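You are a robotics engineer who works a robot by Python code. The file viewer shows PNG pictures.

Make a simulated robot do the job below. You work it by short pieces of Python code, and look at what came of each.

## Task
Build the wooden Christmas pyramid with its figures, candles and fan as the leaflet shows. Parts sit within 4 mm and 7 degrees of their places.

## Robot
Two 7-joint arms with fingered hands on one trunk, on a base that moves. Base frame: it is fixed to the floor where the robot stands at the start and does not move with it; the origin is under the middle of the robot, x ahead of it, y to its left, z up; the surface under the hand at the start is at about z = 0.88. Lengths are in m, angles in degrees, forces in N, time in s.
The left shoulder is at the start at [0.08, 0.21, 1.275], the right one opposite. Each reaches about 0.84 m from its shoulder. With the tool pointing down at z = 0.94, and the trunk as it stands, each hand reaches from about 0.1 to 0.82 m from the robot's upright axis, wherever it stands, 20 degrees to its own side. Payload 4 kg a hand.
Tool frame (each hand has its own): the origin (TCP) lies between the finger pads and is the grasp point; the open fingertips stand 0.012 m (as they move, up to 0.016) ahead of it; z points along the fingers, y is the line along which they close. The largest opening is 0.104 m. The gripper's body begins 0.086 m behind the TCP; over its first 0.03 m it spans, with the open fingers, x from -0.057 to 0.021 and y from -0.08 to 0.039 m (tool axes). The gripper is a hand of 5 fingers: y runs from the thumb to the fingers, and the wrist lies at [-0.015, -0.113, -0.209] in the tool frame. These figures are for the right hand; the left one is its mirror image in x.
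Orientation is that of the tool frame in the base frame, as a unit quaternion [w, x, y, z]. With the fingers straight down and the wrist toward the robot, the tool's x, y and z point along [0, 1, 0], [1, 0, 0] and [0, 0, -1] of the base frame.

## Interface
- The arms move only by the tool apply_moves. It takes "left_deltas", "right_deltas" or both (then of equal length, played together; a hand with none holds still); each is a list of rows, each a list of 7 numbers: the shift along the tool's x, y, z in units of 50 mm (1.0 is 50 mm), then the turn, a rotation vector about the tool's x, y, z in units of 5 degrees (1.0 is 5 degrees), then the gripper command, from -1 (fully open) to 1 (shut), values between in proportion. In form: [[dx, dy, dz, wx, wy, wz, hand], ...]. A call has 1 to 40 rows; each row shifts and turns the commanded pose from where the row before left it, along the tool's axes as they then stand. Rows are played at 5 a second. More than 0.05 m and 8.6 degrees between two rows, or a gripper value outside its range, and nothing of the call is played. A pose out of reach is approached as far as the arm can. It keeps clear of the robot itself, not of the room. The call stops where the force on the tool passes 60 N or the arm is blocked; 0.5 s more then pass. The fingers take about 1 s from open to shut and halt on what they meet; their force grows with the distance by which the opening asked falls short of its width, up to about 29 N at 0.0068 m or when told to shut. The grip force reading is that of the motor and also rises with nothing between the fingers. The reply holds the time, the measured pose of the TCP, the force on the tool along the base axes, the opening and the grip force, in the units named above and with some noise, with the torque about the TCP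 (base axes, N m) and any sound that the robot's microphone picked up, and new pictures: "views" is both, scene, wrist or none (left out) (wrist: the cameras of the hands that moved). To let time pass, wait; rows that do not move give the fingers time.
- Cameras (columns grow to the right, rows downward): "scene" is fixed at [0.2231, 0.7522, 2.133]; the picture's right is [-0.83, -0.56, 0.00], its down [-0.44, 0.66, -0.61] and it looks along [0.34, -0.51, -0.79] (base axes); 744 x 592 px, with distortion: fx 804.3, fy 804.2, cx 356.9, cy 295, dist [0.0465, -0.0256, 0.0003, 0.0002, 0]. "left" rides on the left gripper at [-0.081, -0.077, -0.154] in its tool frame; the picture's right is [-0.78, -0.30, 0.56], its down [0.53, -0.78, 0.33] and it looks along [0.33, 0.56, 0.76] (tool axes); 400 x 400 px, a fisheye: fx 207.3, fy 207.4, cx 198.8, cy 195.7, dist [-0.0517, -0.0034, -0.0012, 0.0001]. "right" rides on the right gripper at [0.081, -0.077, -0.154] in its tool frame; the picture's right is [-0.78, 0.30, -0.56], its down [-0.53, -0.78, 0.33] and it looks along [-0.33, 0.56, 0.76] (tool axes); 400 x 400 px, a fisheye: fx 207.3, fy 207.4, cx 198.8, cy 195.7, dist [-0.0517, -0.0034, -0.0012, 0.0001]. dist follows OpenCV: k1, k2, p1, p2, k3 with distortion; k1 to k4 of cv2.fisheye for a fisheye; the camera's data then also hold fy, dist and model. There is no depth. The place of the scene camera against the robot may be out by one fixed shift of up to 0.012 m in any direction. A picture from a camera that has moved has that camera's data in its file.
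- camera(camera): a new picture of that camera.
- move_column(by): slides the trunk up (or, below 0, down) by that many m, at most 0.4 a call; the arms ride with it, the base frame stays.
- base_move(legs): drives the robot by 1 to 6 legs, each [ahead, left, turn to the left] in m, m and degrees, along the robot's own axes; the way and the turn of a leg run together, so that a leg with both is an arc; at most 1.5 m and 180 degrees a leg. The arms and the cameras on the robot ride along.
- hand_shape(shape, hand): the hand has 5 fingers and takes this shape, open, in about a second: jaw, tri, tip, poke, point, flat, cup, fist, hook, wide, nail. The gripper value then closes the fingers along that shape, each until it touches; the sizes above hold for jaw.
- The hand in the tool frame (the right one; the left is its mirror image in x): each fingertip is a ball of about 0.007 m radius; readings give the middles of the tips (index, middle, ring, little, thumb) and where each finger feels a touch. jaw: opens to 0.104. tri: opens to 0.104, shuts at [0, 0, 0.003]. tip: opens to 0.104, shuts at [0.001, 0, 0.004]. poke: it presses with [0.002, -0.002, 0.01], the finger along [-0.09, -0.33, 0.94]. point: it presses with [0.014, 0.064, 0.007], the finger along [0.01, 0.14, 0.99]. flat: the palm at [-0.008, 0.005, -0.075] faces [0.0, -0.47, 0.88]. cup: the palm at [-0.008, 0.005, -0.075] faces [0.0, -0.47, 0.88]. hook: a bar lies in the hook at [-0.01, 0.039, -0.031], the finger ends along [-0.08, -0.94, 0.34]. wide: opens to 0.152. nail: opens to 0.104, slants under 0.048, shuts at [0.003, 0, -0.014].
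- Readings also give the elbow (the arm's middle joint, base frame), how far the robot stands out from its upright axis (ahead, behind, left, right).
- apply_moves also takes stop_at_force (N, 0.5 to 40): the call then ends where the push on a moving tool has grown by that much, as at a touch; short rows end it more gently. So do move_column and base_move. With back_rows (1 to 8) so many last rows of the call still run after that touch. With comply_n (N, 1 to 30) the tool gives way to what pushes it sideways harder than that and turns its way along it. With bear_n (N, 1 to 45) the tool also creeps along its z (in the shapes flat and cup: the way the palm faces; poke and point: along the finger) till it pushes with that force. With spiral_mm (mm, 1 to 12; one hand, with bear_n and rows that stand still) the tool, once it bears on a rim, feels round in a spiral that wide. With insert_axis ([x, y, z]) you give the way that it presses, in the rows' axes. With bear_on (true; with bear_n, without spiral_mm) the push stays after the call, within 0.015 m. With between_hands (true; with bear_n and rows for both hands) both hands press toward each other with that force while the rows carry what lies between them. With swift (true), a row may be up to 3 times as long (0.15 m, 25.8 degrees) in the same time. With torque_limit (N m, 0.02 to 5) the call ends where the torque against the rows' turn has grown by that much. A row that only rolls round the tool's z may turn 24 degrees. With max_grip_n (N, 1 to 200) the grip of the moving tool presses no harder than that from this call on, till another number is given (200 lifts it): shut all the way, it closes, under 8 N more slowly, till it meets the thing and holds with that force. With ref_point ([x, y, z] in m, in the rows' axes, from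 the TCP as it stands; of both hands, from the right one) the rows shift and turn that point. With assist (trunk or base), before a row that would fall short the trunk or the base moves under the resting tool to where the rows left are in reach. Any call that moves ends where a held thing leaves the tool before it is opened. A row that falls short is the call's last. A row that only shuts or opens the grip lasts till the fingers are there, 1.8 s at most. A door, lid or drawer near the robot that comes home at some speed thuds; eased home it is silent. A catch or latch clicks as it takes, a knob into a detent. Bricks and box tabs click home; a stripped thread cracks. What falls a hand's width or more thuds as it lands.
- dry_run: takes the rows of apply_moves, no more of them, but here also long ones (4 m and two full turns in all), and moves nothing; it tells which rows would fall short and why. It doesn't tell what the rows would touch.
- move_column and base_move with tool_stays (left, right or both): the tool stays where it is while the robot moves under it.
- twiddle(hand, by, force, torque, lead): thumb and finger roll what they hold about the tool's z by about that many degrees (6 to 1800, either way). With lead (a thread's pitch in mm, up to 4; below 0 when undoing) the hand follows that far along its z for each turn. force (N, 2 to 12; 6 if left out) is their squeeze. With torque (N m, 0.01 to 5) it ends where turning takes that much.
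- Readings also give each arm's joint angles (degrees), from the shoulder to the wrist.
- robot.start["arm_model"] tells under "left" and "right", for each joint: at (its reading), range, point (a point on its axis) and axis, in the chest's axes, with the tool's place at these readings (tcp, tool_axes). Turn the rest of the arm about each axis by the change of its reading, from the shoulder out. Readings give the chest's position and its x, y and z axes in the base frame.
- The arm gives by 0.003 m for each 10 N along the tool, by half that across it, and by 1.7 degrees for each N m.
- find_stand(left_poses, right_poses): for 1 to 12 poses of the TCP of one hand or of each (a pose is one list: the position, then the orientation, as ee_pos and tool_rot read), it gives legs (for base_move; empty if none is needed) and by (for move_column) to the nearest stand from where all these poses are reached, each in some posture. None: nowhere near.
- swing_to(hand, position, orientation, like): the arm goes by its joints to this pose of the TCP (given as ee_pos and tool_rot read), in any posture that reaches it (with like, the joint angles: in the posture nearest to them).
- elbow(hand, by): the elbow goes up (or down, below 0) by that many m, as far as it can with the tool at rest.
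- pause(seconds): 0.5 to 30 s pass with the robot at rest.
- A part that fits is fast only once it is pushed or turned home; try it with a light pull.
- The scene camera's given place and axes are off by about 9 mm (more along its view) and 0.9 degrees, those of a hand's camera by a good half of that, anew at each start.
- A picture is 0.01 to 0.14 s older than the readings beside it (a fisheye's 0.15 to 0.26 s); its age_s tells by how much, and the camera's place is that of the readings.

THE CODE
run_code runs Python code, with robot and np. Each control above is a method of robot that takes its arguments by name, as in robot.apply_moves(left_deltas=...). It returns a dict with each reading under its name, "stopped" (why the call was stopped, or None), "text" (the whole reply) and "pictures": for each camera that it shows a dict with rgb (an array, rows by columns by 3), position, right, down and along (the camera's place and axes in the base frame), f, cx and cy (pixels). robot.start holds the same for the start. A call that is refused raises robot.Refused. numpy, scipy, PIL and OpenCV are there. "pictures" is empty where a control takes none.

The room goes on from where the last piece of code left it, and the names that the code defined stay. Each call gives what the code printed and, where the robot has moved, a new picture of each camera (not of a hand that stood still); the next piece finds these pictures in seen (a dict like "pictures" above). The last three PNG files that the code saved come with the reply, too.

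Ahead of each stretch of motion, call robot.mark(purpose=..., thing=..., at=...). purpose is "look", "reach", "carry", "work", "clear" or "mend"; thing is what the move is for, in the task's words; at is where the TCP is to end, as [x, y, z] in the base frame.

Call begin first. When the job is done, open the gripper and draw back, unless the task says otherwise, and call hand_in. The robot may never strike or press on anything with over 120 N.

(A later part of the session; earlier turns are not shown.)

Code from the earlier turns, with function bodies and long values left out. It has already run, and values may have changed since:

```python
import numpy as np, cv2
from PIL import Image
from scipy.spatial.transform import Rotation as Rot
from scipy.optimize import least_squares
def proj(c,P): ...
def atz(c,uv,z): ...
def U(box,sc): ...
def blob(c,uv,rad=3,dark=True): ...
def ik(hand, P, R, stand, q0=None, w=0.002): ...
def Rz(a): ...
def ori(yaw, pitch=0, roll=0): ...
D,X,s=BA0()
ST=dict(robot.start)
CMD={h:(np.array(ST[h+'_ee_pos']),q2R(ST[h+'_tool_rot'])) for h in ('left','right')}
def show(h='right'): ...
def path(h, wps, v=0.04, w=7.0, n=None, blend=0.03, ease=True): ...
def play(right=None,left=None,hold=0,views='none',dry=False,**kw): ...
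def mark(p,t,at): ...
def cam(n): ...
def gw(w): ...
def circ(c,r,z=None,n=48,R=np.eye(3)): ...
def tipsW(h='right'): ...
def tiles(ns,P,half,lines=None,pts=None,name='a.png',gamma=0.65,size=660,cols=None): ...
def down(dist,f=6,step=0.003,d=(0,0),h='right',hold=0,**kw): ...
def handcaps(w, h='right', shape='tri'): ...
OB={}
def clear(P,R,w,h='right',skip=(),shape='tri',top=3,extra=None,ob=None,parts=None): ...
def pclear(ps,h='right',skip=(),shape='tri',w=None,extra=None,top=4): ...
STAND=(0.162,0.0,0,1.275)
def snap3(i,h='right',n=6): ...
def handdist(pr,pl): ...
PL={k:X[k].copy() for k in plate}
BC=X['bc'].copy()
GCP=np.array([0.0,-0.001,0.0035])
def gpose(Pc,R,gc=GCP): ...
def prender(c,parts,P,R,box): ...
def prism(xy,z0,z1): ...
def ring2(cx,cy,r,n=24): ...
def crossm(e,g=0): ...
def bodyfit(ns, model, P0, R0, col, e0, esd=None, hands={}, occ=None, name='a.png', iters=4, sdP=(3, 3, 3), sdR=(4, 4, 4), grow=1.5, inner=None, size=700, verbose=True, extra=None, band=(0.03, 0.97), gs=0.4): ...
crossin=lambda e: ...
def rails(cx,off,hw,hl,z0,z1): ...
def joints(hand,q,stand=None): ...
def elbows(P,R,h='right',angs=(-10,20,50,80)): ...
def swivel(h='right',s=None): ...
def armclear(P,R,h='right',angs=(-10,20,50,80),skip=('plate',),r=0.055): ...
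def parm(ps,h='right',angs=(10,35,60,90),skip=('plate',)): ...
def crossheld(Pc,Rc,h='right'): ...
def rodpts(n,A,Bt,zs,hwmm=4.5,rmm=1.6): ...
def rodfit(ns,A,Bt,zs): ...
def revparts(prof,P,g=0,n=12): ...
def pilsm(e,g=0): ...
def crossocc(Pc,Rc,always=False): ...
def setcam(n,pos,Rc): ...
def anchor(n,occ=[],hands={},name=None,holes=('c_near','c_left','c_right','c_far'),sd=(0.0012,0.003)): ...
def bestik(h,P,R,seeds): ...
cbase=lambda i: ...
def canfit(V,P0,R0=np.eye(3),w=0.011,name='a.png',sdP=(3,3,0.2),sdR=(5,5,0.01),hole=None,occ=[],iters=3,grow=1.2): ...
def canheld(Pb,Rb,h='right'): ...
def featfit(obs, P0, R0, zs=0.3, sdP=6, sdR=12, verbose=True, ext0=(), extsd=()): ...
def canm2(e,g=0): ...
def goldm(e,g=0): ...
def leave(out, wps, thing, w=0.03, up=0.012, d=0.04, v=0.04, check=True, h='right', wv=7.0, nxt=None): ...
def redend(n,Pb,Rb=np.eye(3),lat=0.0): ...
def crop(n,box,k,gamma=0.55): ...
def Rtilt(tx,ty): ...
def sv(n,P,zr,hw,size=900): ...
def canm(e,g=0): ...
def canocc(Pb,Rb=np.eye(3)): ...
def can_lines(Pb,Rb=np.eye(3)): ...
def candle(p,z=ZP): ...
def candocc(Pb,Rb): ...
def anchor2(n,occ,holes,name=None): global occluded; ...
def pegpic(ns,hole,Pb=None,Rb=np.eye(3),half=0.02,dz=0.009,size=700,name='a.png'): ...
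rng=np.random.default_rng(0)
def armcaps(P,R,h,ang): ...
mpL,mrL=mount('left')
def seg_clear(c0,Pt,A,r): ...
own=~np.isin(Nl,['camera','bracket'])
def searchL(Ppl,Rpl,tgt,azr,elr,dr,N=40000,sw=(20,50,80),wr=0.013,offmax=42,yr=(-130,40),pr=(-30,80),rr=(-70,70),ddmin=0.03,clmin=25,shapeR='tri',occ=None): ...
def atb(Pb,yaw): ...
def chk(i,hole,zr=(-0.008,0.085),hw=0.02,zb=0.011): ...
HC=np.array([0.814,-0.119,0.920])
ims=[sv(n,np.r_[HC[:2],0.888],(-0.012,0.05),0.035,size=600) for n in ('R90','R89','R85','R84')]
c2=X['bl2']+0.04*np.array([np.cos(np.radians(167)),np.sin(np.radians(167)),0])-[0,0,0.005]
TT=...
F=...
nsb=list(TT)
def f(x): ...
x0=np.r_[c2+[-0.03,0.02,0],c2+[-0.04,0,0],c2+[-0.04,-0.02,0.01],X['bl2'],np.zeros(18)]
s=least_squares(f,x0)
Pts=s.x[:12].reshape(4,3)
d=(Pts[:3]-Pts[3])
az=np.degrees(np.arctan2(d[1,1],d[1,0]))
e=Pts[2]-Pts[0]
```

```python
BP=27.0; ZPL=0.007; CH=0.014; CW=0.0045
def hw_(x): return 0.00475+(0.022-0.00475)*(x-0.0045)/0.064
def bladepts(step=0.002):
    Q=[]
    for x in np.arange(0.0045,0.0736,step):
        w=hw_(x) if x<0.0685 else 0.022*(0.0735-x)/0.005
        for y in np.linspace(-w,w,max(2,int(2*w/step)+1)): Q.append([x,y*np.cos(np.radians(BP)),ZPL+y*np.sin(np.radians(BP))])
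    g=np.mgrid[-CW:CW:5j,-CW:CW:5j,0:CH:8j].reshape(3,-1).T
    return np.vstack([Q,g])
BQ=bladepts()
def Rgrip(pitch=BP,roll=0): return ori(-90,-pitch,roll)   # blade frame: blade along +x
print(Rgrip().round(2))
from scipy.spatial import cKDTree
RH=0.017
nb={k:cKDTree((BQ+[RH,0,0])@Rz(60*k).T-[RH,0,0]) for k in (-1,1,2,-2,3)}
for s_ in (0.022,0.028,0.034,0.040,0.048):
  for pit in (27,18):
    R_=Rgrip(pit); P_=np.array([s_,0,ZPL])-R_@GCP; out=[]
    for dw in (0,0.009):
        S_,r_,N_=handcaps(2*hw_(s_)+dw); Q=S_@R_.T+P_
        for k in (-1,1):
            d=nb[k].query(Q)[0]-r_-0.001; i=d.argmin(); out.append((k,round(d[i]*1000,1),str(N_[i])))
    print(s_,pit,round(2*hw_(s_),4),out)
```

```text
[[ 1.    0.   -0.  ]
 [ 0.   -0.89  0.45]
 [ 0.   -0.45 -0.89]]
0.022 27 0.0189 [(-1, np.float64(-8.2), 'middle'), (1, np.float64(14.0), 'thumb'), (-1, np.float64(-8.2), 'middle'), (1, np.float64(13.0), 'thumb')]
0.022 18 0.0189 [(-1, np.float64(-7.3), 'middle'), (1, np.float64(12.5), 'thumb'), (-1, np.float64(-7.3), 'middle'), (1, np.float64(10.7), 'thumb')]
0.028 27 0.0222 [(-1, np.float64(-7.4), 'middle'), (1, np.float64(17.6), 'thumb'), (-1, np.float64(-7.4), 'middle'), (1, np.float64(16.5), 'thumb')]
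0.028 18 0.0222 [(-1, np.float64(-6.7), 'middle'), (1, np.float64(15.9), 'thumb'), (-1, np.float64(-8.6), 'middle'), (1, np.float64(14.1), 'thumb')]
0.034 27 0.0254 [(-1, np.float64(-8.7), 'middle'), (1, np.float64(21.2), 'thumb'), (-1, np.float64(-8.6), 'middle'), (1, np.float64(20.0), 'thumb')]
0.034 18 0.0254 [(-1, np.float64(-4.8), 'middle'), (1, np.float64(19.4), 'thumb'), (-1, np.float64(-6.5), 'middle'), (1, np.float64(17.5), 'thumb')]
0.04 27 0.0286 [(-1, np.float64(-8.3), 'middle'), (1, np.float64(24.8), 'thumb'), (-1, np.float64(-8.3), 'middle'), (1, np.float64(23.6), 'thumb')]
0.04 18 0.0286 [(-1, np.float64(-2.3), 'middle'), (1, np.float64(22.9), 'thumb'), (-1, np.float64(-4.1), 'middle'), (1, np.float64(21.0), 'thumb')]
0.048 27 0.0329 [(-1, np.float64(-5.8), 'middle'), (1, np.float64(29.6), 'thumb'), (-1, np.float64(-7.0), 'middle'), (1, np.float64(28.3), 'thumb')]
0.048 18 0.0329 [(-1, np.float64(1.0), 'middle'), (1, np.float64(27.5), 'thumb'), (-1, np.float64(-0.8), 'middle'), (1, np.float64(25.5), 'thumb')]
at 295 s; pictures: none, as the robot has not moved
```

```python
ROD=np.r_[BC[:2],1.112]
def poseP(Pc,az,roll,pitch=-2):   # index on cube's inner face, thumb on the tip; Pc cube bottom centre
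    R=ori(az-180,pitch,roll); u=Rz(az)[:,0]; return Pc+u*0.0345+[0,0,0.0085]-R@np.array([0.002,0,0.003]),R
def poseC(Pc,az,roll,pitch=0):
    R=ori(az-90,pitch,roll); return Pc+[0,0,0.0095]-R@np.array([0.001,0,0.004]),R
seeds=[np.array(v,float) for v in ([48,71,-106,92,12,-44,17],[-29,78,-102,43,37,-92,52],[10,70,-80,70,40,-80,-120],[10,70,-80,70,40,-80,120],[-30,40,0,70,-30,-70,0],[-20,60,-60,50,90,-90,-100],[30,70,-100,60,-20,-80,-100])]
def reach(P,R,dz=0,dy=0,h='right'):
    st=(STAND[0],dy,0,STAND[3]+dz); best=None
    for q0 in seeds:
        q,e1,e2,m=ik(h,P,R,st,q0)
        if e1<0.0005 and e2<0.2 and (best is None or m>best[0]): best=(m,q)
    return best
for dz in (0,0.12):
  print('trunk',dz)
  for az in (17.4,77.4,137.4,197.4,257.4,317.4):
    Pc_=ROD+Rz(az)[:,0]*RH+[0,0,0.012]; row=[]
    for roll in (-30,-15,0,15,30):
        b=reach(*poseP(Pc_,az,roll),dz); row.append(None if b is None else (round(b[0]),round(b[1][3]),round(b[1][5]),round(b[1][6])))
    b=reach(*poseC(Pc_,az,-15),dz)
    print(az,row,'C',None if b is None else (round(b[0]),b[1].round()))
```

```text
trunk 0
17.4 [None, None, None, None, None] C (0, array([ -40.,   96.,   87.,   10., -125., -115.,   87.]))
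77.4 [None, None, None, (3, 24, -112, 128), (13, 40, -102, 131)] C (33, array([-68.,  81.,  60.,  68., -92., -82.,  11.]))
137.4 [(6, 31, -109, 49), (19, 54, -96, 47), (27, 72, -88, 46), (28, 87, -83, 46), (28, 100, -83, 51)] C (37, array([ 18.,  87., -73.,  91.,  60., -78.,  19.]))
197.4 [(29, 92, -81, -31), (30, 96, -80, -36), (33, 99, -82, -40), (39, 100, -75, 55), (47, 100, -67, 51)] C (35, array([ 22.,  83., -65.,  73., 100., -80., -62.]))
257.4 [(44, 101, -69, -24), (41, 88, -74, -28), (35, 74, -80, -32), (27, 58, -88, -34), (17, 41, -98, -36)] C (0, array([ -2.,  98., -96.,  22., -45., 115.,  42.]))
317.4 [(23, 52, -92, -112), (13, 33, -102, -110), None, None, None] C None
trunk 0.12
17.4 [None, None, None, None, None] C (8, array([ -40.,   82.,   64.,   11.,  -97., -107.,   93.]))
77.4 [None, None, None, (12, 24, -103, 135), (19, 37, -96, 141)] C (38, array([-69.,  64.,  61.,  69., -81., -75.,  19.]))
137.4 [(14, 30, -101, 57), (27, 55, -88, 54), (30, 73, -80, 53), (29, 87, -82, 57), (30, 98, -85, 74)] C (45, array([ 19.,  69., -80.,  92.,  43., -70.,  19.]))
197.4 [(32, 92, -83, -14), (33, 97, -81, -22), (40, 100, -75, 59), (47, 100, -67, 52), (49, 98, -62, 41)] C (43, array([ 24.,  68., -72.,  74.,  92., -72., -70.]))
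257.4 [(47, 100, -63, -31), (50, 89, -65, -33), (44, 75, -71, -37), (35, 59, -80, -42), (24, 38, -91, -46)] C (6, array([  -2.,   82.,  -77.,   23.,  109., -109., -142.]))
317.4 [(38, 51, 77, 56), (21, 35, -94, -117), None, None, None] C None
at 295 s; pictures: none, as the robot has not moved
```

```python
BL=[np.r_[(X['bl1']+(X['bl5']-X['bl1'])*i/4)[:2],0.9065] for i in range(6)]; AZB=167.4
fm=lambda b: None if b is None else (round(b[0]),round(b[1][3]),round(b[1][5]),round(b[1][6]))
for dz in (0.0,0.08,0.16):
    print('trunk',dz)
    Pc_=ROD+Rz(17.4)[:,0]*RH+[0,0,0.012]; print(' C17',[fm(reach(*poseC(Pc_,17.4,ro),dz)) for ro in (0,15,30,45)])
    Pc_=ROD+Rz(77.4)[:,0]*RH+[0,0,0.012]; print(' P77',[fm(reach(*poseP(Pc_,77.4,ro),dz)) for ro in (30,40,50)])
    Pc_=ROD+Rz(317.4)[:,0]*RH+[0,0,0.012]; print(' P317',[fm(reach(*poseP(Pc_,317.4,ro),dz)) for ro in (-20,-30,-40)])
    print(' pickC',[fm(reach(*poseC(BL[i],AZB,25),dz)) for i in (0,5)],' pickP',[fm(reach(*poseP(BL[i],AZB,ro),dz)) for i in (0,5) for ro in (-30,35)])
for i in range(6):
    print(i,'C+25',clear(*poseC(BL[i],AZB,25),0.02,shape='tip',skip=['blade%d'%(i+1),'table'],top=2),'P-30',clear(*poseP(BL[i],AZB,-30),0.09,shape='tip',skip=['blade%d'%(i+1),'table'],top=2),'P+35',clear(*poseP(BL[i],AZB,35),0.09,shape='tip',skip=['blade%d'%(i+1),'table'],top=1))
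```

```text
trunk 0.0
 C17 [(15, 43, -100, 80), (26, 63, -89, 81), (33, 78, -82, 85), (33, 88, -80, 95)]
 P77 [(13, 40, -102, 131), (16, 46, -99, 135), (19, 51, -96, 141)]
 P317 [(17, 41, -98, -110), (23, 52, -92, -112), (37, 61, 78, 60)]
 pickC [None, None]  pickP [(45, 76, -70, 7), (52, 94, -63, 24), (50, 97, -63, -39), (31, 71, -84, -19)]
trunk 0.08
 C17 [(21, 45, -94, 85), (31, 64, -84, 86), (33, 77, -79, 92), (35, 86, -80, 106)]
 P77 [(17, 40, -98, 137), (20, 45, -95, 143), (21, 47, -94, 150)]
 P317 [(22, 42, -93, -115), (35, 53, 80, 59), (42, 60, 73, 53)]
 pickC [None, None]  pickP [(48, 66, -67, 21), (64, 82, -51, 12), (61, 86, -54, -22), (38, 59, -77, -32)]
trunk 0.16
 C17 [(26, 42, -89, 91), (35, 61, -80, 93), (35, 73, -77, 102), (38, 80, -77, 119)]
 P77 [(21, 34, -94, 145), (20, 37, -92, 152), (11, 38, -91, 161)]
 P317 [(27, 39, -88, -121), (32, 49, -83, -125), (45, 56, 70, 45)]
 pickC [None, None]  pickP [(48, 50, -61, 36), (64, 66, -38, -1), (70, 72, -41, -11), (38, 40, -69, -47)]
0 C+25 [(10.6, 'hub', 'little'), (11.2, 'blade2', 'thumb')] P-30 [(-3.1, 'cross', 'camera'), (-1.9, 'p_nl', 'camera')] P+35 [(-6.3, 'blade2', 'little')]
1 C+25 [(11.4, 'blade3', 'thumb'), (13.3, 'blade1', 'index')] P-30 [(-20.4, 'p_nr', 'camera'), (-12.8, 'cross', 'camera')] P+35 [(-6.3, 'blade3', 'little')]
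2 C+25 [(11.6, 'blade4', 'thumb'), (13.1, 'blade2', 'index')] P-30 [(21.4, 'blade2', 'index'), (29.3, 'cross', 'camera')] P+35 [(-6.3, 'blade4', 'little')]
3 C+25 [(11.8, 'blade5', 'thumb'), (12.9, 'blade3', 'index')] P-30 [(21.4, 'blade3', 'index'), (34.0, 'blade5', 'thumb')] P+35 [(-6.3, 'blade5', 'little')]
4 C+25 [(12.0, 'blade6', 'thumb'), (12.7, 'blade4', 'index')] P-30 [(21.3, 'blade4', 'index'), (34.1, 'blade6', 'thumb')] P+35 [(-6.3, 'blade6', 'little')]
5 C+25 [(12.6, 'blade5', 'index'), (65.8, 'blade4', 'index')] P-30 [(21.3, 'blade5', 'index'), (67.6, 'blade4', 'thumb')] P+35 [(34.4, 'blade5', 'index')]
at 295 s; pictures: none, as the robot has not moved
```

```python
def topv(n,C,half,size=600,grid=0.01,lines=(),gamma=0.7):
    c=cam(n); k=size/(2*half)
    xx,yy=np.mgrid[half:-half:size*1j,half:-half:size*1j]  # up=+x, left=+y
    uv=proj(c,(np.array(C)+np.stack([xx,yy,0*xx],-1)).reshape(-1,3)).reshape(size,size,2).astype(np.float32)
    a=cv2.remap(c['f32'].astype(np.float32),uv[...,0],uv[...,1],cv2.INTER_CUBIC); a=(255*(np.clip(a,0,255)/np.percentile(a,99.7)).clip(0,1)**gamma).astype(np.uint8).copy()
    px=lambda x,y:(int(round((half-y)*k)),int(round((half-x)*k)))
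    if grid:
        g=np.arange(-np.floor(half/grid),np.floor(half/grid)+1)*grid
        for x in g:
            for y in g: cv2.circle(a,px(x,y),2 if abs(x)+abs(y)<1e-9 else 1,(0,255,255),-1)
    for L in lines:
        u=proj(c,L); Q=np.array([atz(c,p,C[2]) for p in u])-C; cv2.polylines(a,[np.array([px(q[0],q[1]) for q in Q])],False,(0,255,255),1,cv2.LINE_AA)
    cv2.putText(a,n,(5,18),0,0.6,(255,255,255),1); return a
Image.fromarray(np.hstack([topv(n,np.r_[HC[:2],0.9065],0.08) for n in ('R74','S96','R53')])).save('a.png')
print([ (k,X[k].round(4)) for k in X if k[:3] in ('can','pil')])
```

```text
[('can1', array([ 0.7903, -0.1682,  0.98  ])), ('can4', array([ 0.7564, -0.3201,  0.9791])), ('pil1', array([ 0.8487, -0.1808,  1.0451])), ('pil2', array([ 0.8372, -0.2314,  1.0452])), ('pil3', array([ 0.826 , -0.2821,  1.0452])), ('pil4', array([ 0.814 , -0.3325,  1.0452]))]
at 295 s; pictures: a.png
```

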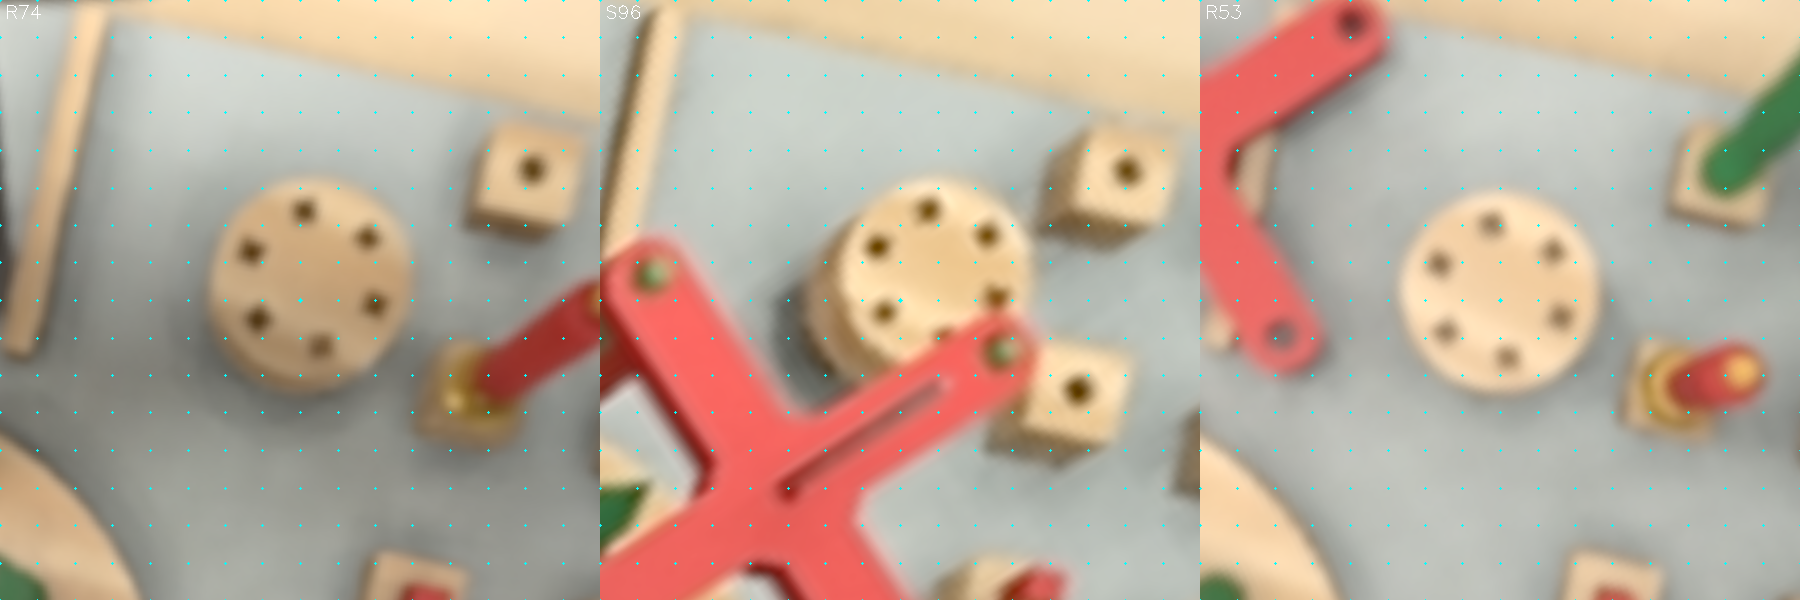

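```python
DZT=0.08; STAND0=STAND; STAND=(STAND0[0],0,0,STAND0[3]+DZT)
T=np.r_[BC[:2],1.112]
RP=[]
for az,fn,ro in ((17.4,poseC,8),(77.4,poseP,30),(137.4,poseP,5),(197.4,poseP,0),(257.4,poseP,-15),(317.4,poseP,-25)):
    P_,R_=fn(T+Rz(az)[:,0]*RH,az,ro); RP.append((P_,R_,0.02 if fn is poseC else 0.09,'tip'))
R_=ori(52,0,-10); RP.append((gpose(T-[0,0,0.006],R_),R_,0.065,'tri'))
AA=[];rr2=[]
for P_,R_,w_,sh in RP:
    S_,r_,N_=handcaps(w_,'right',sh); AA.append((S_@R_.T+P_)[::3]); rr2.append(r_[::3])
    for a in (50,95): q,r_=armcaps(P_,R_,'right',a); AA.append(q); rr2.append(r_)
AA=np.vstack(AA); rr2=np.concatenate(rr2)
OB['fanzone']=[(BC[0],BC[1],1.095,1.15,0.095)]
Sl,rl,Nl=handcaps(0.036,'left'); res=[]
for it in range(70000):
    az=rng.uniform(100,185); el=rng.uniform(10,24); dist=rng.uniform(0.17,0.30)
    cp=T+dist*np.array([np.cos(np.radians(az))*np.cos(np.radians(el)),np.sin(np.radians(az))*np.cos(np.radians(el)),np.sin(np.radians(el))])
    y,p,ro=az-180+rng.uniform(-60,50),rng.uniform(-15,70),rng.uniform(-30,65); R_=ori(y,p,ro); P_=cp-R_@mpL
    v=(R_@mrL).T@(T-cp)/dist
    if v[2]<np.cos(np.radians(36)): continue
    A=Sl@R_.T+P_
    if seg_clear(cp,T,A[own],rl[own])<0.04: continue
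    cl=clear(P_,R_,0.036,'left',top=1)
    if cl[0][0]<30: continue
    dd=(np.linalg.norm(A[::4,None]-AA[None],axis=2)-rl[::4,None]-rr2[None]).min()
    if dd<0.025: continue
    res.append((dist,az,el,y,p,ro,dd,cl[0][0],np.degrees(np.arccos(v[2])),P_))
res.sort(key=lambda t:t[0]); print(len(res)); k=0
ql=np.array(ST['left_joint angles']); print(ql)
for t in res[:60]:
    m,q=bestik('left',t[9],ori(*t[3:6]),[ql,np.array([-28.1,-13.7,49.4,118.7,54.6,-60.1,-46.0])])
    if m and m>12: print(np.round(t[:9],3),t[9].round(3),round(m),q.round()); k+=1
    if k>22: break
```

```text
593
[ 15.1 -44.4 -17.7 126.6 -18.2 -15.1 -12.3]
[  0.223 110.888  10.902 -91.856  47.837  42.628   0.027  32.5    35.359] [0.785 0.11  1.172] 48 [  22.   35.  -14.   72.   95.  -67. -101.]
[  0.229 125.172  18.483 -16.357  35.386 -25.848   0.026  30.7    34.425] [0.736 0.143 1.087] 57 [ 37.  18. -28.  90.  67. -54. -36.]
[  0.233 158.729  12.103   1.602  12.551 -27.521   0.043  31.9    35.245] [0.603 0.093 1.007] 32 [-22. -11.  16. 115.  22. -51.  11.]
[  0.234 110.608  13.013 -39.121  48.732 -17.362   0.05   35.8    35.436] [0.781 0.131 1.11 ] 50 [ 25.  32. -15.  66.  91. -65. -68.]
[  0.236 128.234  15.672 -23.059  19.352 -22.007   0.035  33.1    34.294] [0.688 0.15  1.037] 49 [ 49.  20. -42.  93.  58. -66. -26.]
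[  0.236 111.83   12.836 -31.356  39.966 -25.101   0.045  32.6    34.572] [0.767 0.138 1.08 ] 53 [ 32.  31. -24.  69.  87. -62. -57.]
[  0.238 111.544  15.576 -30.013  41.633 -25.164   0.044  31.9    35.859] [0.772 0.14  1.097] 53 [ 31.  31. -23.  70.  87. -62. -56.]
[  0.238 109.503  17.85  -65.626  25.886  12.852   0.037  33.3    34.851] [0.782 0.151 1.099] 53 [ 40.  47. -48.  72.  83. -62. -67.]
[  0.241 118.262  17.716 -40.312  39.607  -7.378   0.031  37.4    34.026] [0.757 0.149 1.109] 57 [ 40.  30. -34.  82.  79. -58. -54.]
[  0.241 154.426  13.227 -19.459  28.21   11.323   0.026  38.5    35.575] [0.651 0.168 1.084] 26 [-17.  -4.  15. 121.  10. -52. -20.]
[  0.243 129.695  10.43  -30.932  35.721  -4.67    0.028  44.5    35.629] [0.719 0.168 1.071] 52 [ 39.  14. -26.  95.  61. -57. -50.]
[  0.243 138.75   18.408 -14.651  11.456 -22.075   0.04   38.5    35.455] [0.639 0.147 1.034] 41 [ 45.   9. -35. 106.  41. -74. -14.]
[  0.243 122.107  15.681 -37.267  41.433  -6.442   0.031  39.6    34.229] [0.747 0.155 1.107] 58 [ 40.  25. -31.  87.  76. -57. -55.]
[  0.243 111.037  15.201 -73.729  34.242  23.442   0.04   30.1    33.136] [0.783 0.143 1.129] 53 [ 38.  42. -39.  75.  87. -62. -80.]
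[  0.244 128.406  17.381 -15.283  32.552 -22.903   0.031  42.     35.135] [0.714 0.161 1.08 ] 51 [ 39.  14. -26.  96.  60. -58. -33.]
[  0.244 142.707  10.22  -16.721  35.436  -6.959   0.034  43.2    35.141] [0.679 0.166 1.067] 38 [-13.  -1.  25. 109.  46. -49. -39.]
[  0.245 114.672  15.49  -33.046  32.334 -21.914   0.034  35.7    32.903] [0.746 0.149 1.072] 53 [ 42.  32. -39.  75.  83. -62. -47.]
[  0.245 114.06   14.244 -49.698  41.42   -1.206   0.042  41.     34.324] [0.769 0.151 1.106] 54 [ 37.  34. -32.  75.  86. -61. -66.]
[  0.245 150.263  11.466  -8.471  28.781 -12.619   0.05   35.6    33.29 ] [0.647 0.149 1.05 ] 32 [-19.  -7.  24. 115.  32. -47. -18.]
[  0.245 119.104  13.97  -65.266  53.968  16.541   0.03   30.     33.453] [0.758 0.132 1.16 ] 52 [ 29.  28. -18.  81.  92. -63. -81.]
[  0.245 180.787  13.657   7.838  21.21    6.506   0.026  38.2    35.785] [0.573 0.118 1.063] 22 [ 33. -18. -63. 125. -49. -66.  27.]
[  0.247 167.405  15.088  19.731  34.584 -23.249   0.04   31.7    31.669] [0.618 0.126 1.077] 25 [-13. -19.  -6. 122. -36. -34.  54.]
[  0.247 133.627  20.916 -13.144  30.925 -18.131   0.03   45.7    35.408] [0.7   0.167 1.092] 42 [ 37.  11. -25. 105.  49. -59. -26.]
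at 295 s; pictures: none, as the robot has not moved
```

```python
OB.pop('fanzone',None)
for k,c_ in (('st_c1',(0.790,-0.166)),('st_p1',(0.8487,-0.179))): OB[k]=[(c_[0],c_[1],0.888,0.9065,0.014)]
HCn=np.mean([X['h%d'%i] for i in range(6)],0); print(HCn)
for yaw in (35,42,50,60):
    for ro in (0,-10):
        R_=ori(yaw,0,ro); P_=gpose(np.r_[HCn[:2],0.9145],R_); print(yaw,ro,clear(P_,R_,0.064,skip=('hub','table'),top=3),fm(reach(P_,R_,0)))
P,R=CMD['right']; out=np.array([np.cos(np.radians(100)),np.sin(np.radians(100)),0])
STAND=STAND0
ps,n1=leave(out,[(P+out*0.036+[0,0,0.095],R)],'candle',w=0.028,up=0.012,d=0.036)
STAND=(STAND0[0],0,0,STAND0[3]+DZT)
```

```text
[ 0.8143 -0.1188  0.9201]
35 0 [(7.1, 'st_c1', 'thumb'), (23.7, 'blade1', 'thumb'), (32.2, 'cross', 'camera')] (41, 43, -49, -28)
35 -10 [(7.2, 'st_c1', 'thumb'), (19.9, 'cross', 'camera'), (22.2, 'blade1', 'thumb')] (49, 51, -48, -20)
42 0 [(4.0, 'st_c1', 'thumb'), (26.5, 'blade1', 'thumb'), (43.6, 'cross', 'camera')] (37, 39, -51, -40)
42 -10 [(4.0, 'st_c1', 'thumb'), (24.5, 'blade1', 'thumb'), (32.7, 'cross', 'camera')] (47, 49, -48, -32)
50 0 [(1.6, 'st_c1', 'thumb'), (30.9, 'blade1', 'thumb'), (45.2, 'st_p1', 'thumb')] (31, 33, -54, -53)
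50 -10 [(1.6, 'st_c1', 'thumb'), (28.3, 'blade1', 'thumb'), (45.3, 'st_p1', 'thumb')] (43, 45, -49, -45)
60 0 [(0.7, 'st_c1', 'thumb'), (37.4, 'blade1', 'thumb'), (38.8, 'st_p1', 'thumb')] (21, 23, -59, -69)
60 -10 [(0.7, 'st_c1', 'thumb'), (34.4, 'blade1', 'thumb'), (38.9, 'st_p1', 'thumb')] (38, 40, -52, -62)
5 10 [(4.5, 'c_left', 'middle', 0), (13.9, 'p_nl', 'thumb', 0), (26.6, 'p_fl', 'little', 0), (28.1, 'cross', 'little', 0), (30.0, 'treeB', 'thumb', 0), (45.4, 'plate', 'index', 3)] (89, 'cross', 60, 0)
at 295 s; pictures: none, as the robot has not moved
```

```python
STAND=STAND0
Rh=ori(40,0,-10); Ph=gpose(np.r_[HCn[:2],0.9145],Rh); Phpre=Ph+[0,0,0.028]
wps=[(np.array([0.712,0.125,1.10]),ori(14,0,-30),None),(np.array([0.735,0.02,1.165]),ori(25,0,-20),gw(0.05)),(np.array([0.81,-0.115,1.10]),ori(38,0,-11),gw(0.066)),(Phpre,Rh,gw(0.066))]
ps,n1=leave(out,wps,'candle',w=0.028,up=0.012,d=0.036,v=0.035)
print(handdist(ps,[CMD['left']])[:10]); print(play(right=ps,dry=True))
```

```text
5 24 [(4.5, 'c_left', 'middle', 0), (13.9, 'p_nl', 'thumb', 0), (18.4, 'hub', 'thumb', 23), (26.6, 'p_fl', 'little', 0), (28.1, 'cross', 'little', 0), (29.6, 'st_c1', 'thumb', 23)] (89, 'cross', 60, 0)
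[56, 56, 59, 63, 69, 79, 90, 109, 134, 155]
every row is in reach
right fingertips at the last pose, as now bent (base frame): [[0.815, -0.108, 0.94], [0.828, -0.118, 0.944], [0.818, -0.131, 1.014], [0.825, -0.14, 1.021], [0.807, -0.125, 0.942]]
at 295 s; pictures: scene
```

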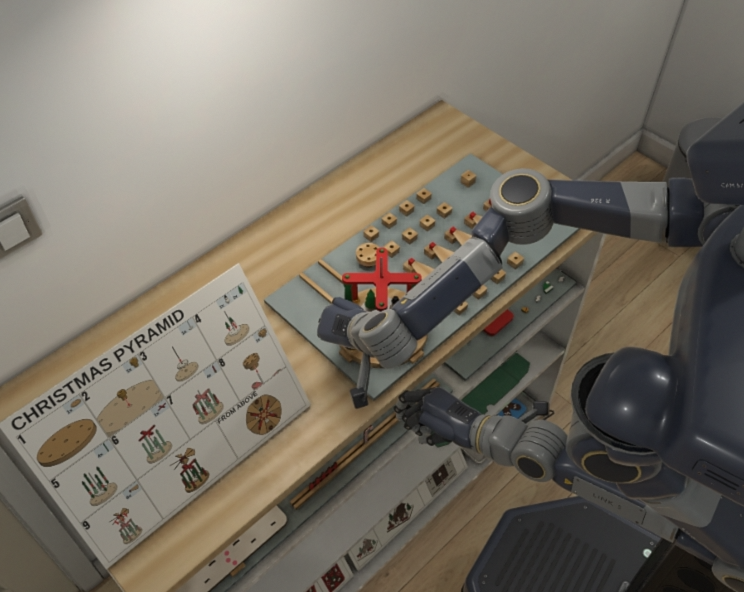

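```python
mark('clear','candle',ps[n1-1][0]); r=play(right=ps[:n1],max_grip_n=10); print(r['stopped'])
mark('reach','hub',Ph); r=play(right=ps[n1:],hold=4); show('right'); print(swivel(),ST['right_joint angles'])
ns=snap3(97); print(ST['right_fingertips'])
tiles(['R97'],HCn,0.06,size=700,lines=[circ(HCn,0.0245)]+[circ(X['h%d'%i],0.003) for i in range(6)])
tiles(['L97'],BC+[0,0,0.08],0.13,size=900,name='b.png')
```

```text
None
t 303.0 right P [ 0.8123 -0.1191  0.9454] err mm [-2.3 -1.5 -0.5] rot err [0.18 0.17 0.01] F [-0.3, 0.2, 0.2] T [0.04, 0.01, 0.02] w 0.0645 gf 0.0 stopped None
71 [28.5, 67.1, -81.1, 64.2, 59.9, -49.8, -6.9]
fine right [ 0.8128 -0.1191  0.9455] vs cmd mm [-1.8 -1.5 -0.5] deg [0.16 0.17 0.09]
[[0.0088, 0.039, 0.0046], [-0.0097, 0.04, 0.004], [-0.0251, -0.007, -0.0547], [-0.0358, -0.0077, -0.0617], [0.0, -0.0412, 0.0025]]
at 303 s; pictures: scene, right, a.png, b.png
```

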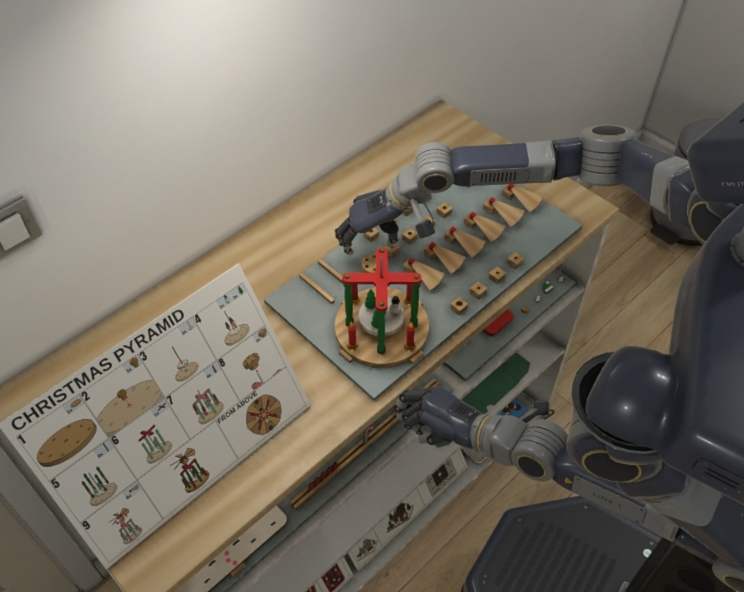

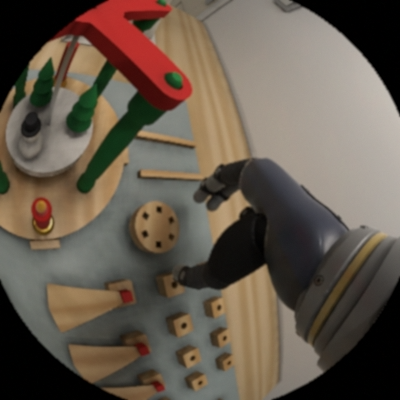

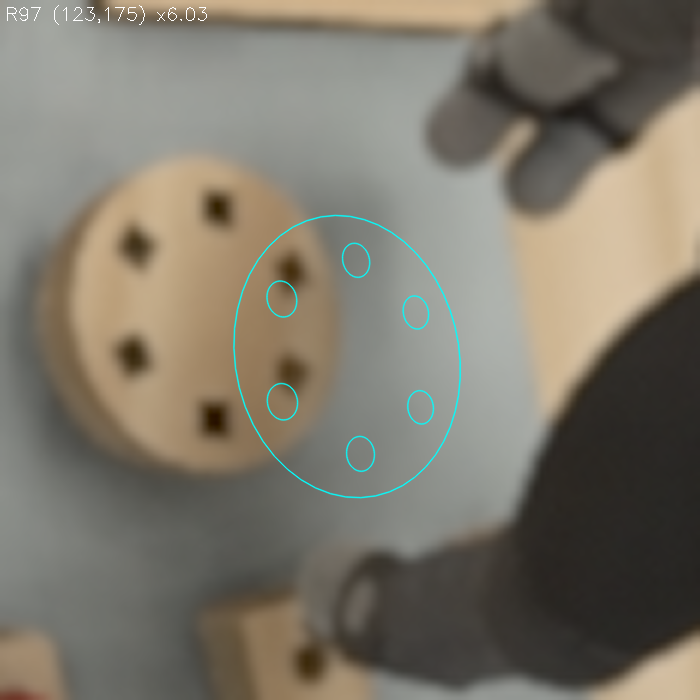

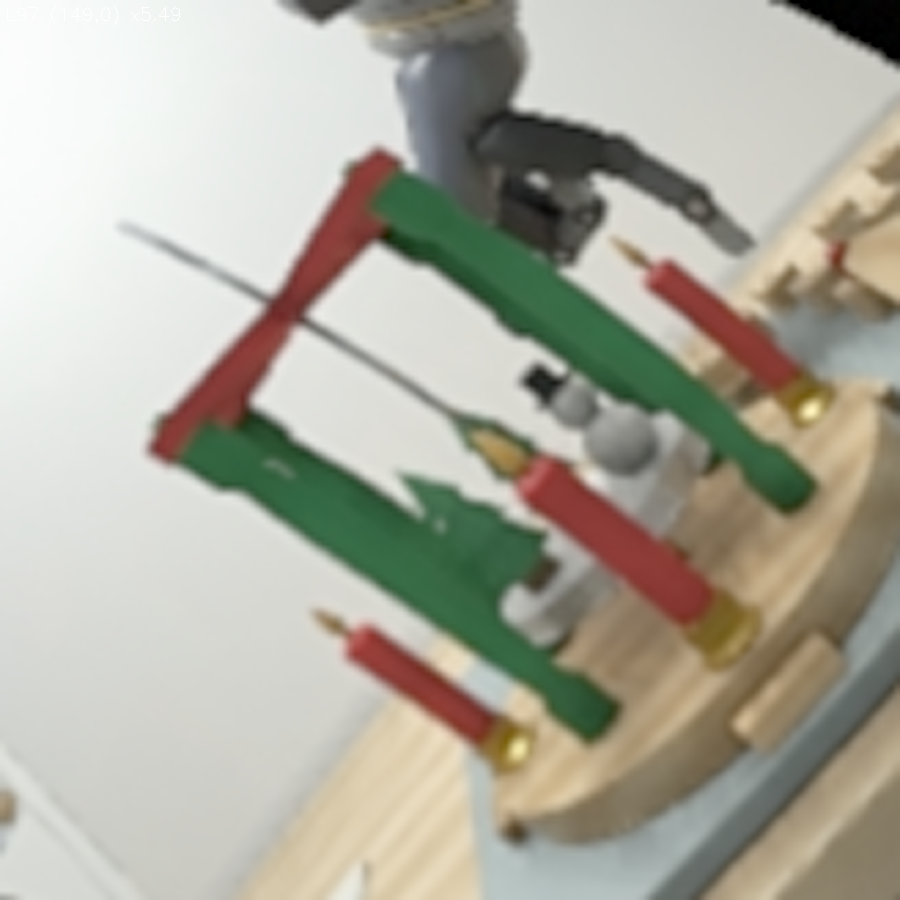

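```python
Image.fromarray(np.hstack([topv(n,np.r_[HC[:2],0.920],0.08) for n in ('S96','S97','R97')])).save('a.png')
L=[circ(X['bl%d'%i],0.004) for i in (1,2,3)]+[circ(PL[k],0.01) for k in ('c_right','p_fr','p_nr')]+[circ(np.array([0.790,-0.166,0.9065]),0.003),circ(np.array([0.8487,-0.179,0.9065]),0.003)]
tiles(['R97'],np.array([0.77,-0.12,0.91]),0.12,size=900,lines=L,name='b.png')
print(r['text'])
```

```text
t: 303.0
left_ee_pos: [0.5306, 0.1705, 0.9429]
left_tool_rot: [0.094, 0.728, 0.618, 0.283]
left_force: [0.4, -0.1, -0.7]
left_mean force: [-0.04, 0.1, -0.03]
left_ft_torque: [0.01, 0.03, 0.0]
left_gripper_width: 0.0365
left_gripper_force: 0.0
left_shape: tri
left_fingertips: [[-0.0082, 0.0243, 0.0045], [0.0087, 0.0247, 0.0038], [0.025, -0.0069, -0.0564], [0.0368, -0.0074, -0.0619], [0.0003, -0.026, 0.003]]
left_joint angles: [15.0, -44.4, -17.7, 126.6, -18.2, -15.1, -12.2]
left_elbow: [0.0221, 0.1543, 1.0772]
right_ee_pos: [0.8123, -0.1191, 0.9454]
right_tool_rot: [0.077, 0.421, 0.903, -0.036]
right_force: [-0.3, 0.2, 0.2]
right_mean force: [0.17, 0.2, 0.09]
right_ft_torque: [0.04, 0.01, 0.02]
right_gripper_width: 0.0645
right_gripper_force: 0.0
right_shape: tri
right_fingertips: [[0.0088, 0.039, 0.0046], [-0.0097, 0.04, 0.004], [-0.0251, -0.007, -0.0547], [-0.0358, -0.0077, -0.0617], [0.0, -0.0412, 0.0025]]
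right_joint angles: [28.5, 67.1, -81.1, 64.2, 59.9, -49.8, -6.9]
right_elbow: [0.4732, -0.3589, 1.1582]
right joints allow a turn about the tool's z of: [130.0, -60.0]
trunk travel left (down, up): [-0.654, 0.186]
robot x, y, heading: [0.1611, 0.0014, 0.0]
stands out: [0.713, 0.27, 0.289, 0.433]
chest position: [0.1624, 0.0003, 1.2786]
chest axes: [[1.0, -0.0014, -0.0018], [0.0014, 1.0, 0.0004], [0.0018, -0.0004, 1.0]]
at 303 s; pictures: a.png, b.png
```

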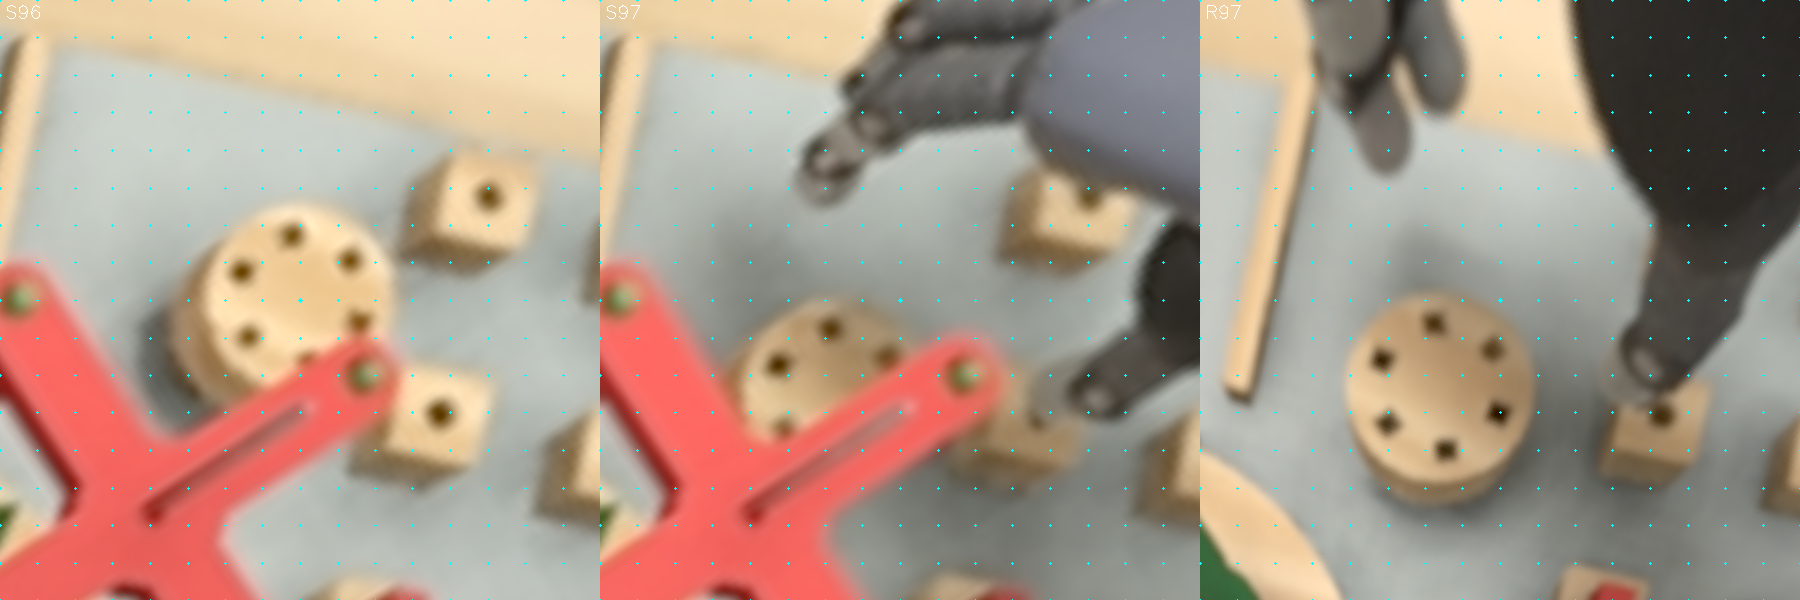

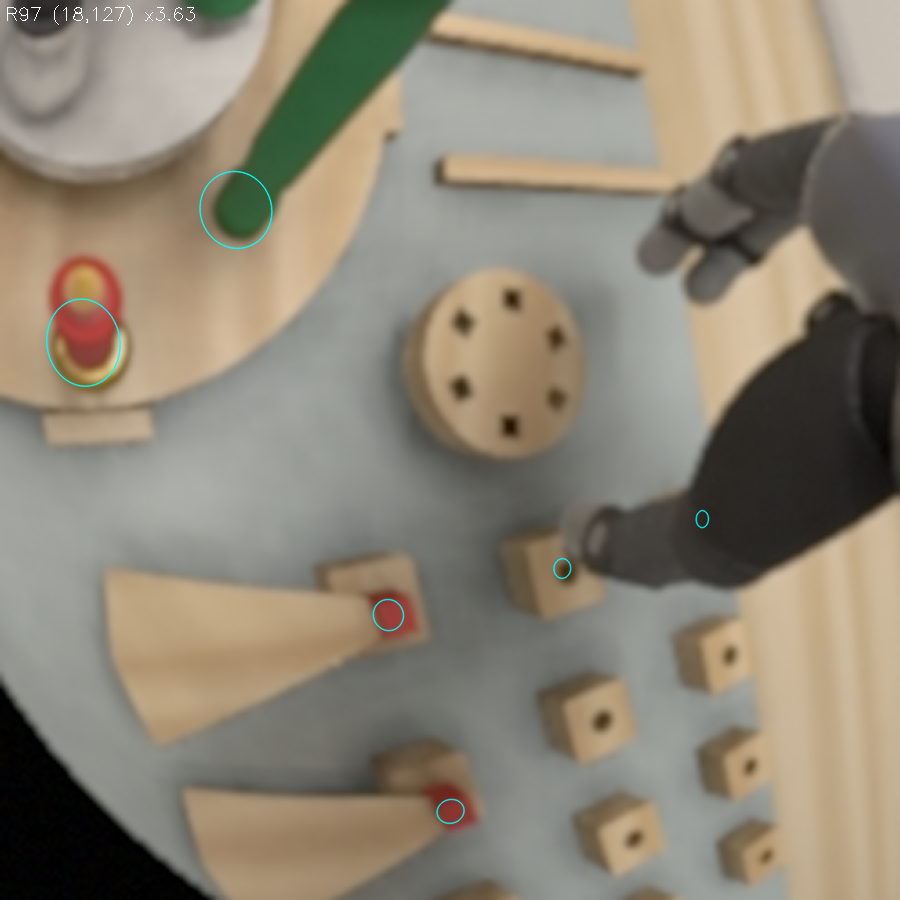

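```python
def hubholes(Pt,Rt,rh=0.017): return np.array([Pt+Rt@(Rz(60*k)[:,0]*rh) for k in range(6)])
def hubobs(n,Pt,Rt,ks=range(6),it=2):
    c=cam(n); H=hubholes(Pt,Rt); sc=c['f']/np.linalg.norm(c['position']-Pt)
    return {k:blob(c,proj(c,H[k])[0],max(2.4,0.0042*sc)) for k in ks}
def hubpnp(obs,P0,R0,sdP=(5,5,5),sdR=(5,5,20),rh=0.017,freeR=False,verbose=True):
    def un(x): return P0+x[:3]*1e-3,Rot.from_rotvec(np.radians(x[3:6])).as_matrix()@R0
    def f(x):
        P,R=un(x); H=hubholes(P,R,rh+x[6]*1e-3); r=[]
        for n,o in obs.items():
            for k,u in o.items(): r+=list((proj(cam(n),H[k])[0]-u)/0.15)
        return np.r_[r,x[:3]/np.array(sdP),x[3:6]/np.array(sdR),x[6]/(1 if freeR else 0.01)]
    s=least_squares(f,np.zeros(7),jac=lambda x:np.stack([(f(x+0.05*e_)-f(x-0.05*e_))/0.1 for e_ in np.eye(7)],1),loss='soft_l1'); P,R=un(s.x)
    if verbose: print('hub',P.round(4),'yaw',round(np.degrees(np.arctan2(R[1,0],R[0,0])),1),'tilt',np.degrees(np.arcsin(R[:2,2])).round(1),'rh',round(rh*1e3+s.x[6],2),'sd',np.sqrt(np.diag(np.linalg.inv(s.jac.T@s.jac))).round(2),'res',s.fun[:-7].round(1))
    return P,R
P0=np.array([0.7912,-0.1029,0.920]); R0=Rz(7)
o=hubobs('R97',P0,R0); Ph1,Rh1=hubpnp({'R97':o},P0,R0,sdP=(5,5,0.3),sdR=(0.1,0.1,10),freeR=True)
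o=hubobs('R97',Ph1,Rh1); Ph1,Rh1=hubpnp({'R97':o},Ph1,Rh1,sdP=(5,5,0.3),sdR=(0.1,0.1,10),freeR=True)
OB['hub']=[(Ph1[0],Ph1[1],0.889,0.9205,0.0248)]
for yaw in (40,50,60,70):
    for ro in (0,-10):
        R_=ori(yaw,0,ro); P_=gpose(np.r_[Ph1[:2],0.9145],R_); print(yaw,ro,clear(P_,R_,0.064,skip=('hub','table'),top=3),fm(reach(P_,R_,0)))
```

```text
hub [ 0.7907 -0.1032  0.92  ] yaw 5.1 tilt [0. 0.] rh 17.06 sd [0.21 0.07 0.3  0.1  0.1  0.26 0.08] res [ 1.  -0.6 -0.8 -0.1  0.7  0.5  0.1  0.2 -1.3 -0.3  0.1  0.4]
hub [ 0.7907 -0.1032  0.92  ] yaw 5.1 tilt [0. 0.] rh 17.06 sd [0.21 0.07 0.3  0.1  0.1  0.26 0.08] res [ 1.  -0.6 -0.8 -0.1  0.7  0.5  0.1  0.2 -1.3 -0.3  0.1  0.4]
40 0 [(10.1, 'blade1', 'thumb'), (26.9, 'st_c1', 'thumb'), (41.7, 'plate', 'index')] (57, 60, -58, -18)
40 -10 [(10.0, 'blade1', 'thumb'), (13.5, 'cross', 'camera'), (18.6, 'p_nr', 'camera')] (57, 67, -58, -13)
50 0 [(11.7, 'blade1', 'thumb'), (20.7, 'st_c1', 'thumb'), (34.7, 'plate', 'index')] (53, 55, -60, -33)
50 -10 [(10.8, 'blade1', 'thumb'), (20.7, 'st_c1', 'thumb'), (34.0, 'cross', 'camera')] (58, 64, -57, -28)
60 0 [(15.0, 'st_c1', 'thumb'), (15.8, 'blade1', 'thumb'), (28.0, 'plate', 'index')] (47, 49, -63, -48)
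60 -10 [(13.8, 'blade1', 'thumb'), (15.0, 'st_c1', 'thumb'), (27.5, 'plate', 'index')] (57, 60, -58, -43)
70 0 [(10.2, 'st_c1', 'thumb'), (21.5, 'blade1', 'thumb'), (21.6, 'plate', 'index')] (39, 41, -68, -62)
70 -10 [(10.3, 'st_c1', 'thumb'), (19.0, 'blade1', 'thumb'), (21.1, 'plate', 'index')] (53, 55, -61, -58)
at 303 s; pictures: none, as the robot has not moved
```

```python
Rh=ori(50,0,-10); Ph=gpose(np.r_[Ph1[:2],0.9140],Rh)
ps=path('right',[(Ph+[0,0,0.025],Rh),(Ph,Rh)],v=0.012,blend=0.008)
print(len(ps),pclear(ps,top=4))
mark('reach','hub',Ph); r=play(right=ps,hold=3); show('right')
ns=snap3(98)
o=hubobs('R98',Ph1,Rh1); Ph2,Rh2=hubpnp({'R98':o},Ph1,Rh1,sdP=(5,5,1),sdR=(0.1,0.1,10))
P,R=CMD['right']; print('hub top in tool',(R.T@(Ph2-[0,0,0.006]-P)*1000).round(1)); print(tipsW('right'))
tiles(['R98'],Ph2,0.06,size=700,lines=[circ(Ph2,0.0245)]+[circ(h_,0.003) for h_ in hubholes(Ph2,Rh2)])
```

```text
7 [(5.7, 'hub', 'thumb', 5), (10.0, 'blade1', 'thumb', 6), (16.1, 'table', 'index', 6), (20.3, 'st_c1', 'thumb', 6)]
t 305.1 right P [ 0.7917 -0.1006  0.9173] err mm [ 0.8  1.4 -0.1] rot err [ 0.12 -0.3  -0.12] F [0.4, 0.2, 0.2] T [0.01, -0.01, 0.01] w 0.0645 gf 0.1 stopped None
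fine right [ 0.7921 -0.1007  0.9179] vs cmd mm [1.2 1.2 0.5] deg [ 0.1  -0.35 -0.11]
hub [ 0.7906 -0.1033  0.9196] yaw 5.1 tilt [ 0. -0.] rh 17.0 sd [0.67 0.1  0.72 0.1  0.1  0.32 0.01] res [ 1.   0.6 -1.5 -1.1 -0.8  0.9  0.3 -0.5 -0.  -1.6  0.7  2. ]
hub top in tool [ 0.3 -2.9  4.4]
[[ 0.8112 -0.0658  0.912 ]
 [ 0.8257 -0.0768  0.9159]
 [ 0.7988 -0.116   0.9762]
 [ 0.8055 -0.1226  0.9849]
 [ 0.7659 -0.1325  0.9152]]
at 305 s; pictures: scene, right, a.png
```

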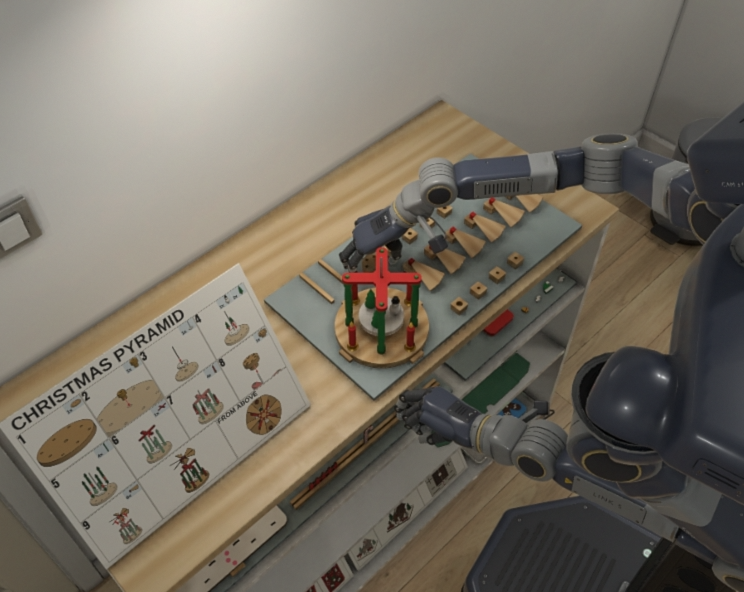

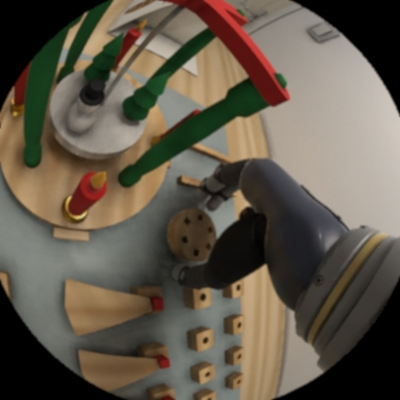

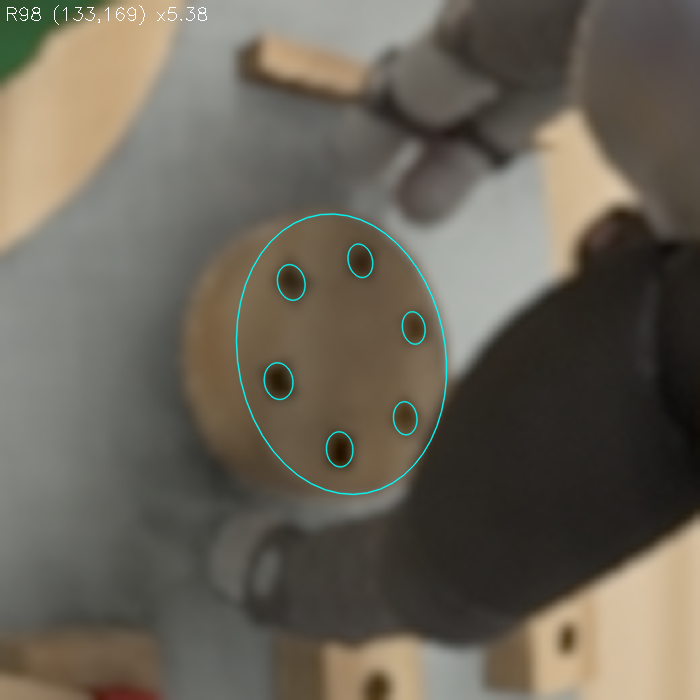

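```python
P,R=CMD['right']; Pg=P+R@np.array([0.0005,-0.0026,0.0012])
mark('reach','hub',Pg)
ps=[(Pg,R,gw(0.058)),(Pg,R,1.0)]
r=play(right=ps,hold=5,max_grip_n=10); show('right'); print(ST['right_fingertips'],ST['right_touch'])
ns=snap3(99)
o=hubobs('R99',Ph2,Rh2); Ph3,Rh3=hubpnp({'R99':o},Ph2,Rh2,sdP=(5,5,0.7),sdR=(3,3,10))
P,R=CMD['right']; print((np.array([t for t in ST['right_touch'] if t is not None])@R.T+P-Ph3)*1000)
tiles(['R99'],Ph3,0.06,size=700,lines=[circ(Ph3,0.0245,R=Rh3)]+[circ(h_,0.003) for h_ in hubholes(Ph3,Rh3)])
```

```text
t 307.4 right P [ 0.7915 -0.102   0.915 ] err mm [ 1.3  0.6 -1.6] rot err [ 0.02  0.05 -0.01] F [0.4, 0.1, -0.2] T [0.01, 0.02, 0.03] w 0.0414 gf 9.5 stopped None
[[0.0084, 0.0283, 0.004], [-0.0084, 0.0261, 0.0041], [-0.0249, -0.0063, -0.0625], [-0.0363, -0.0077, -0.0692], [-0.0001, -0.0298, 0.003]] [[0.0097, 0.0226, 0.0041], [-0.0063, 0.0219, 0.0035], None, None, [0.0, -0.0256, 0.0027]]
fine right [ 0.7909 -0.1027  0.9141] vs cmd mm [ 0.7 -0.1 -2.5] deg [ 0.04  0.01 -0.05]
hub [ 0.7877 -0.1031  0.9203] yaw 7.5 tilt [-0.1  0.9] rh 17.0 sd [0.75 0.1  0.77 0.8  0.84 0.6  0.01] res [  5.7   3.4  -0.3   0.5  -0.3  -0.6   0.2   1.3   0.3  -0.9 -72.2 -19. ]
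[[ 11.052   23.436  -11.7808]
 [ 22.5431  12.7978  -8.3698]
 [-12.9367 -19.4112  -8.9601]]
at 307 s; pictures: scene, right, a.png
```

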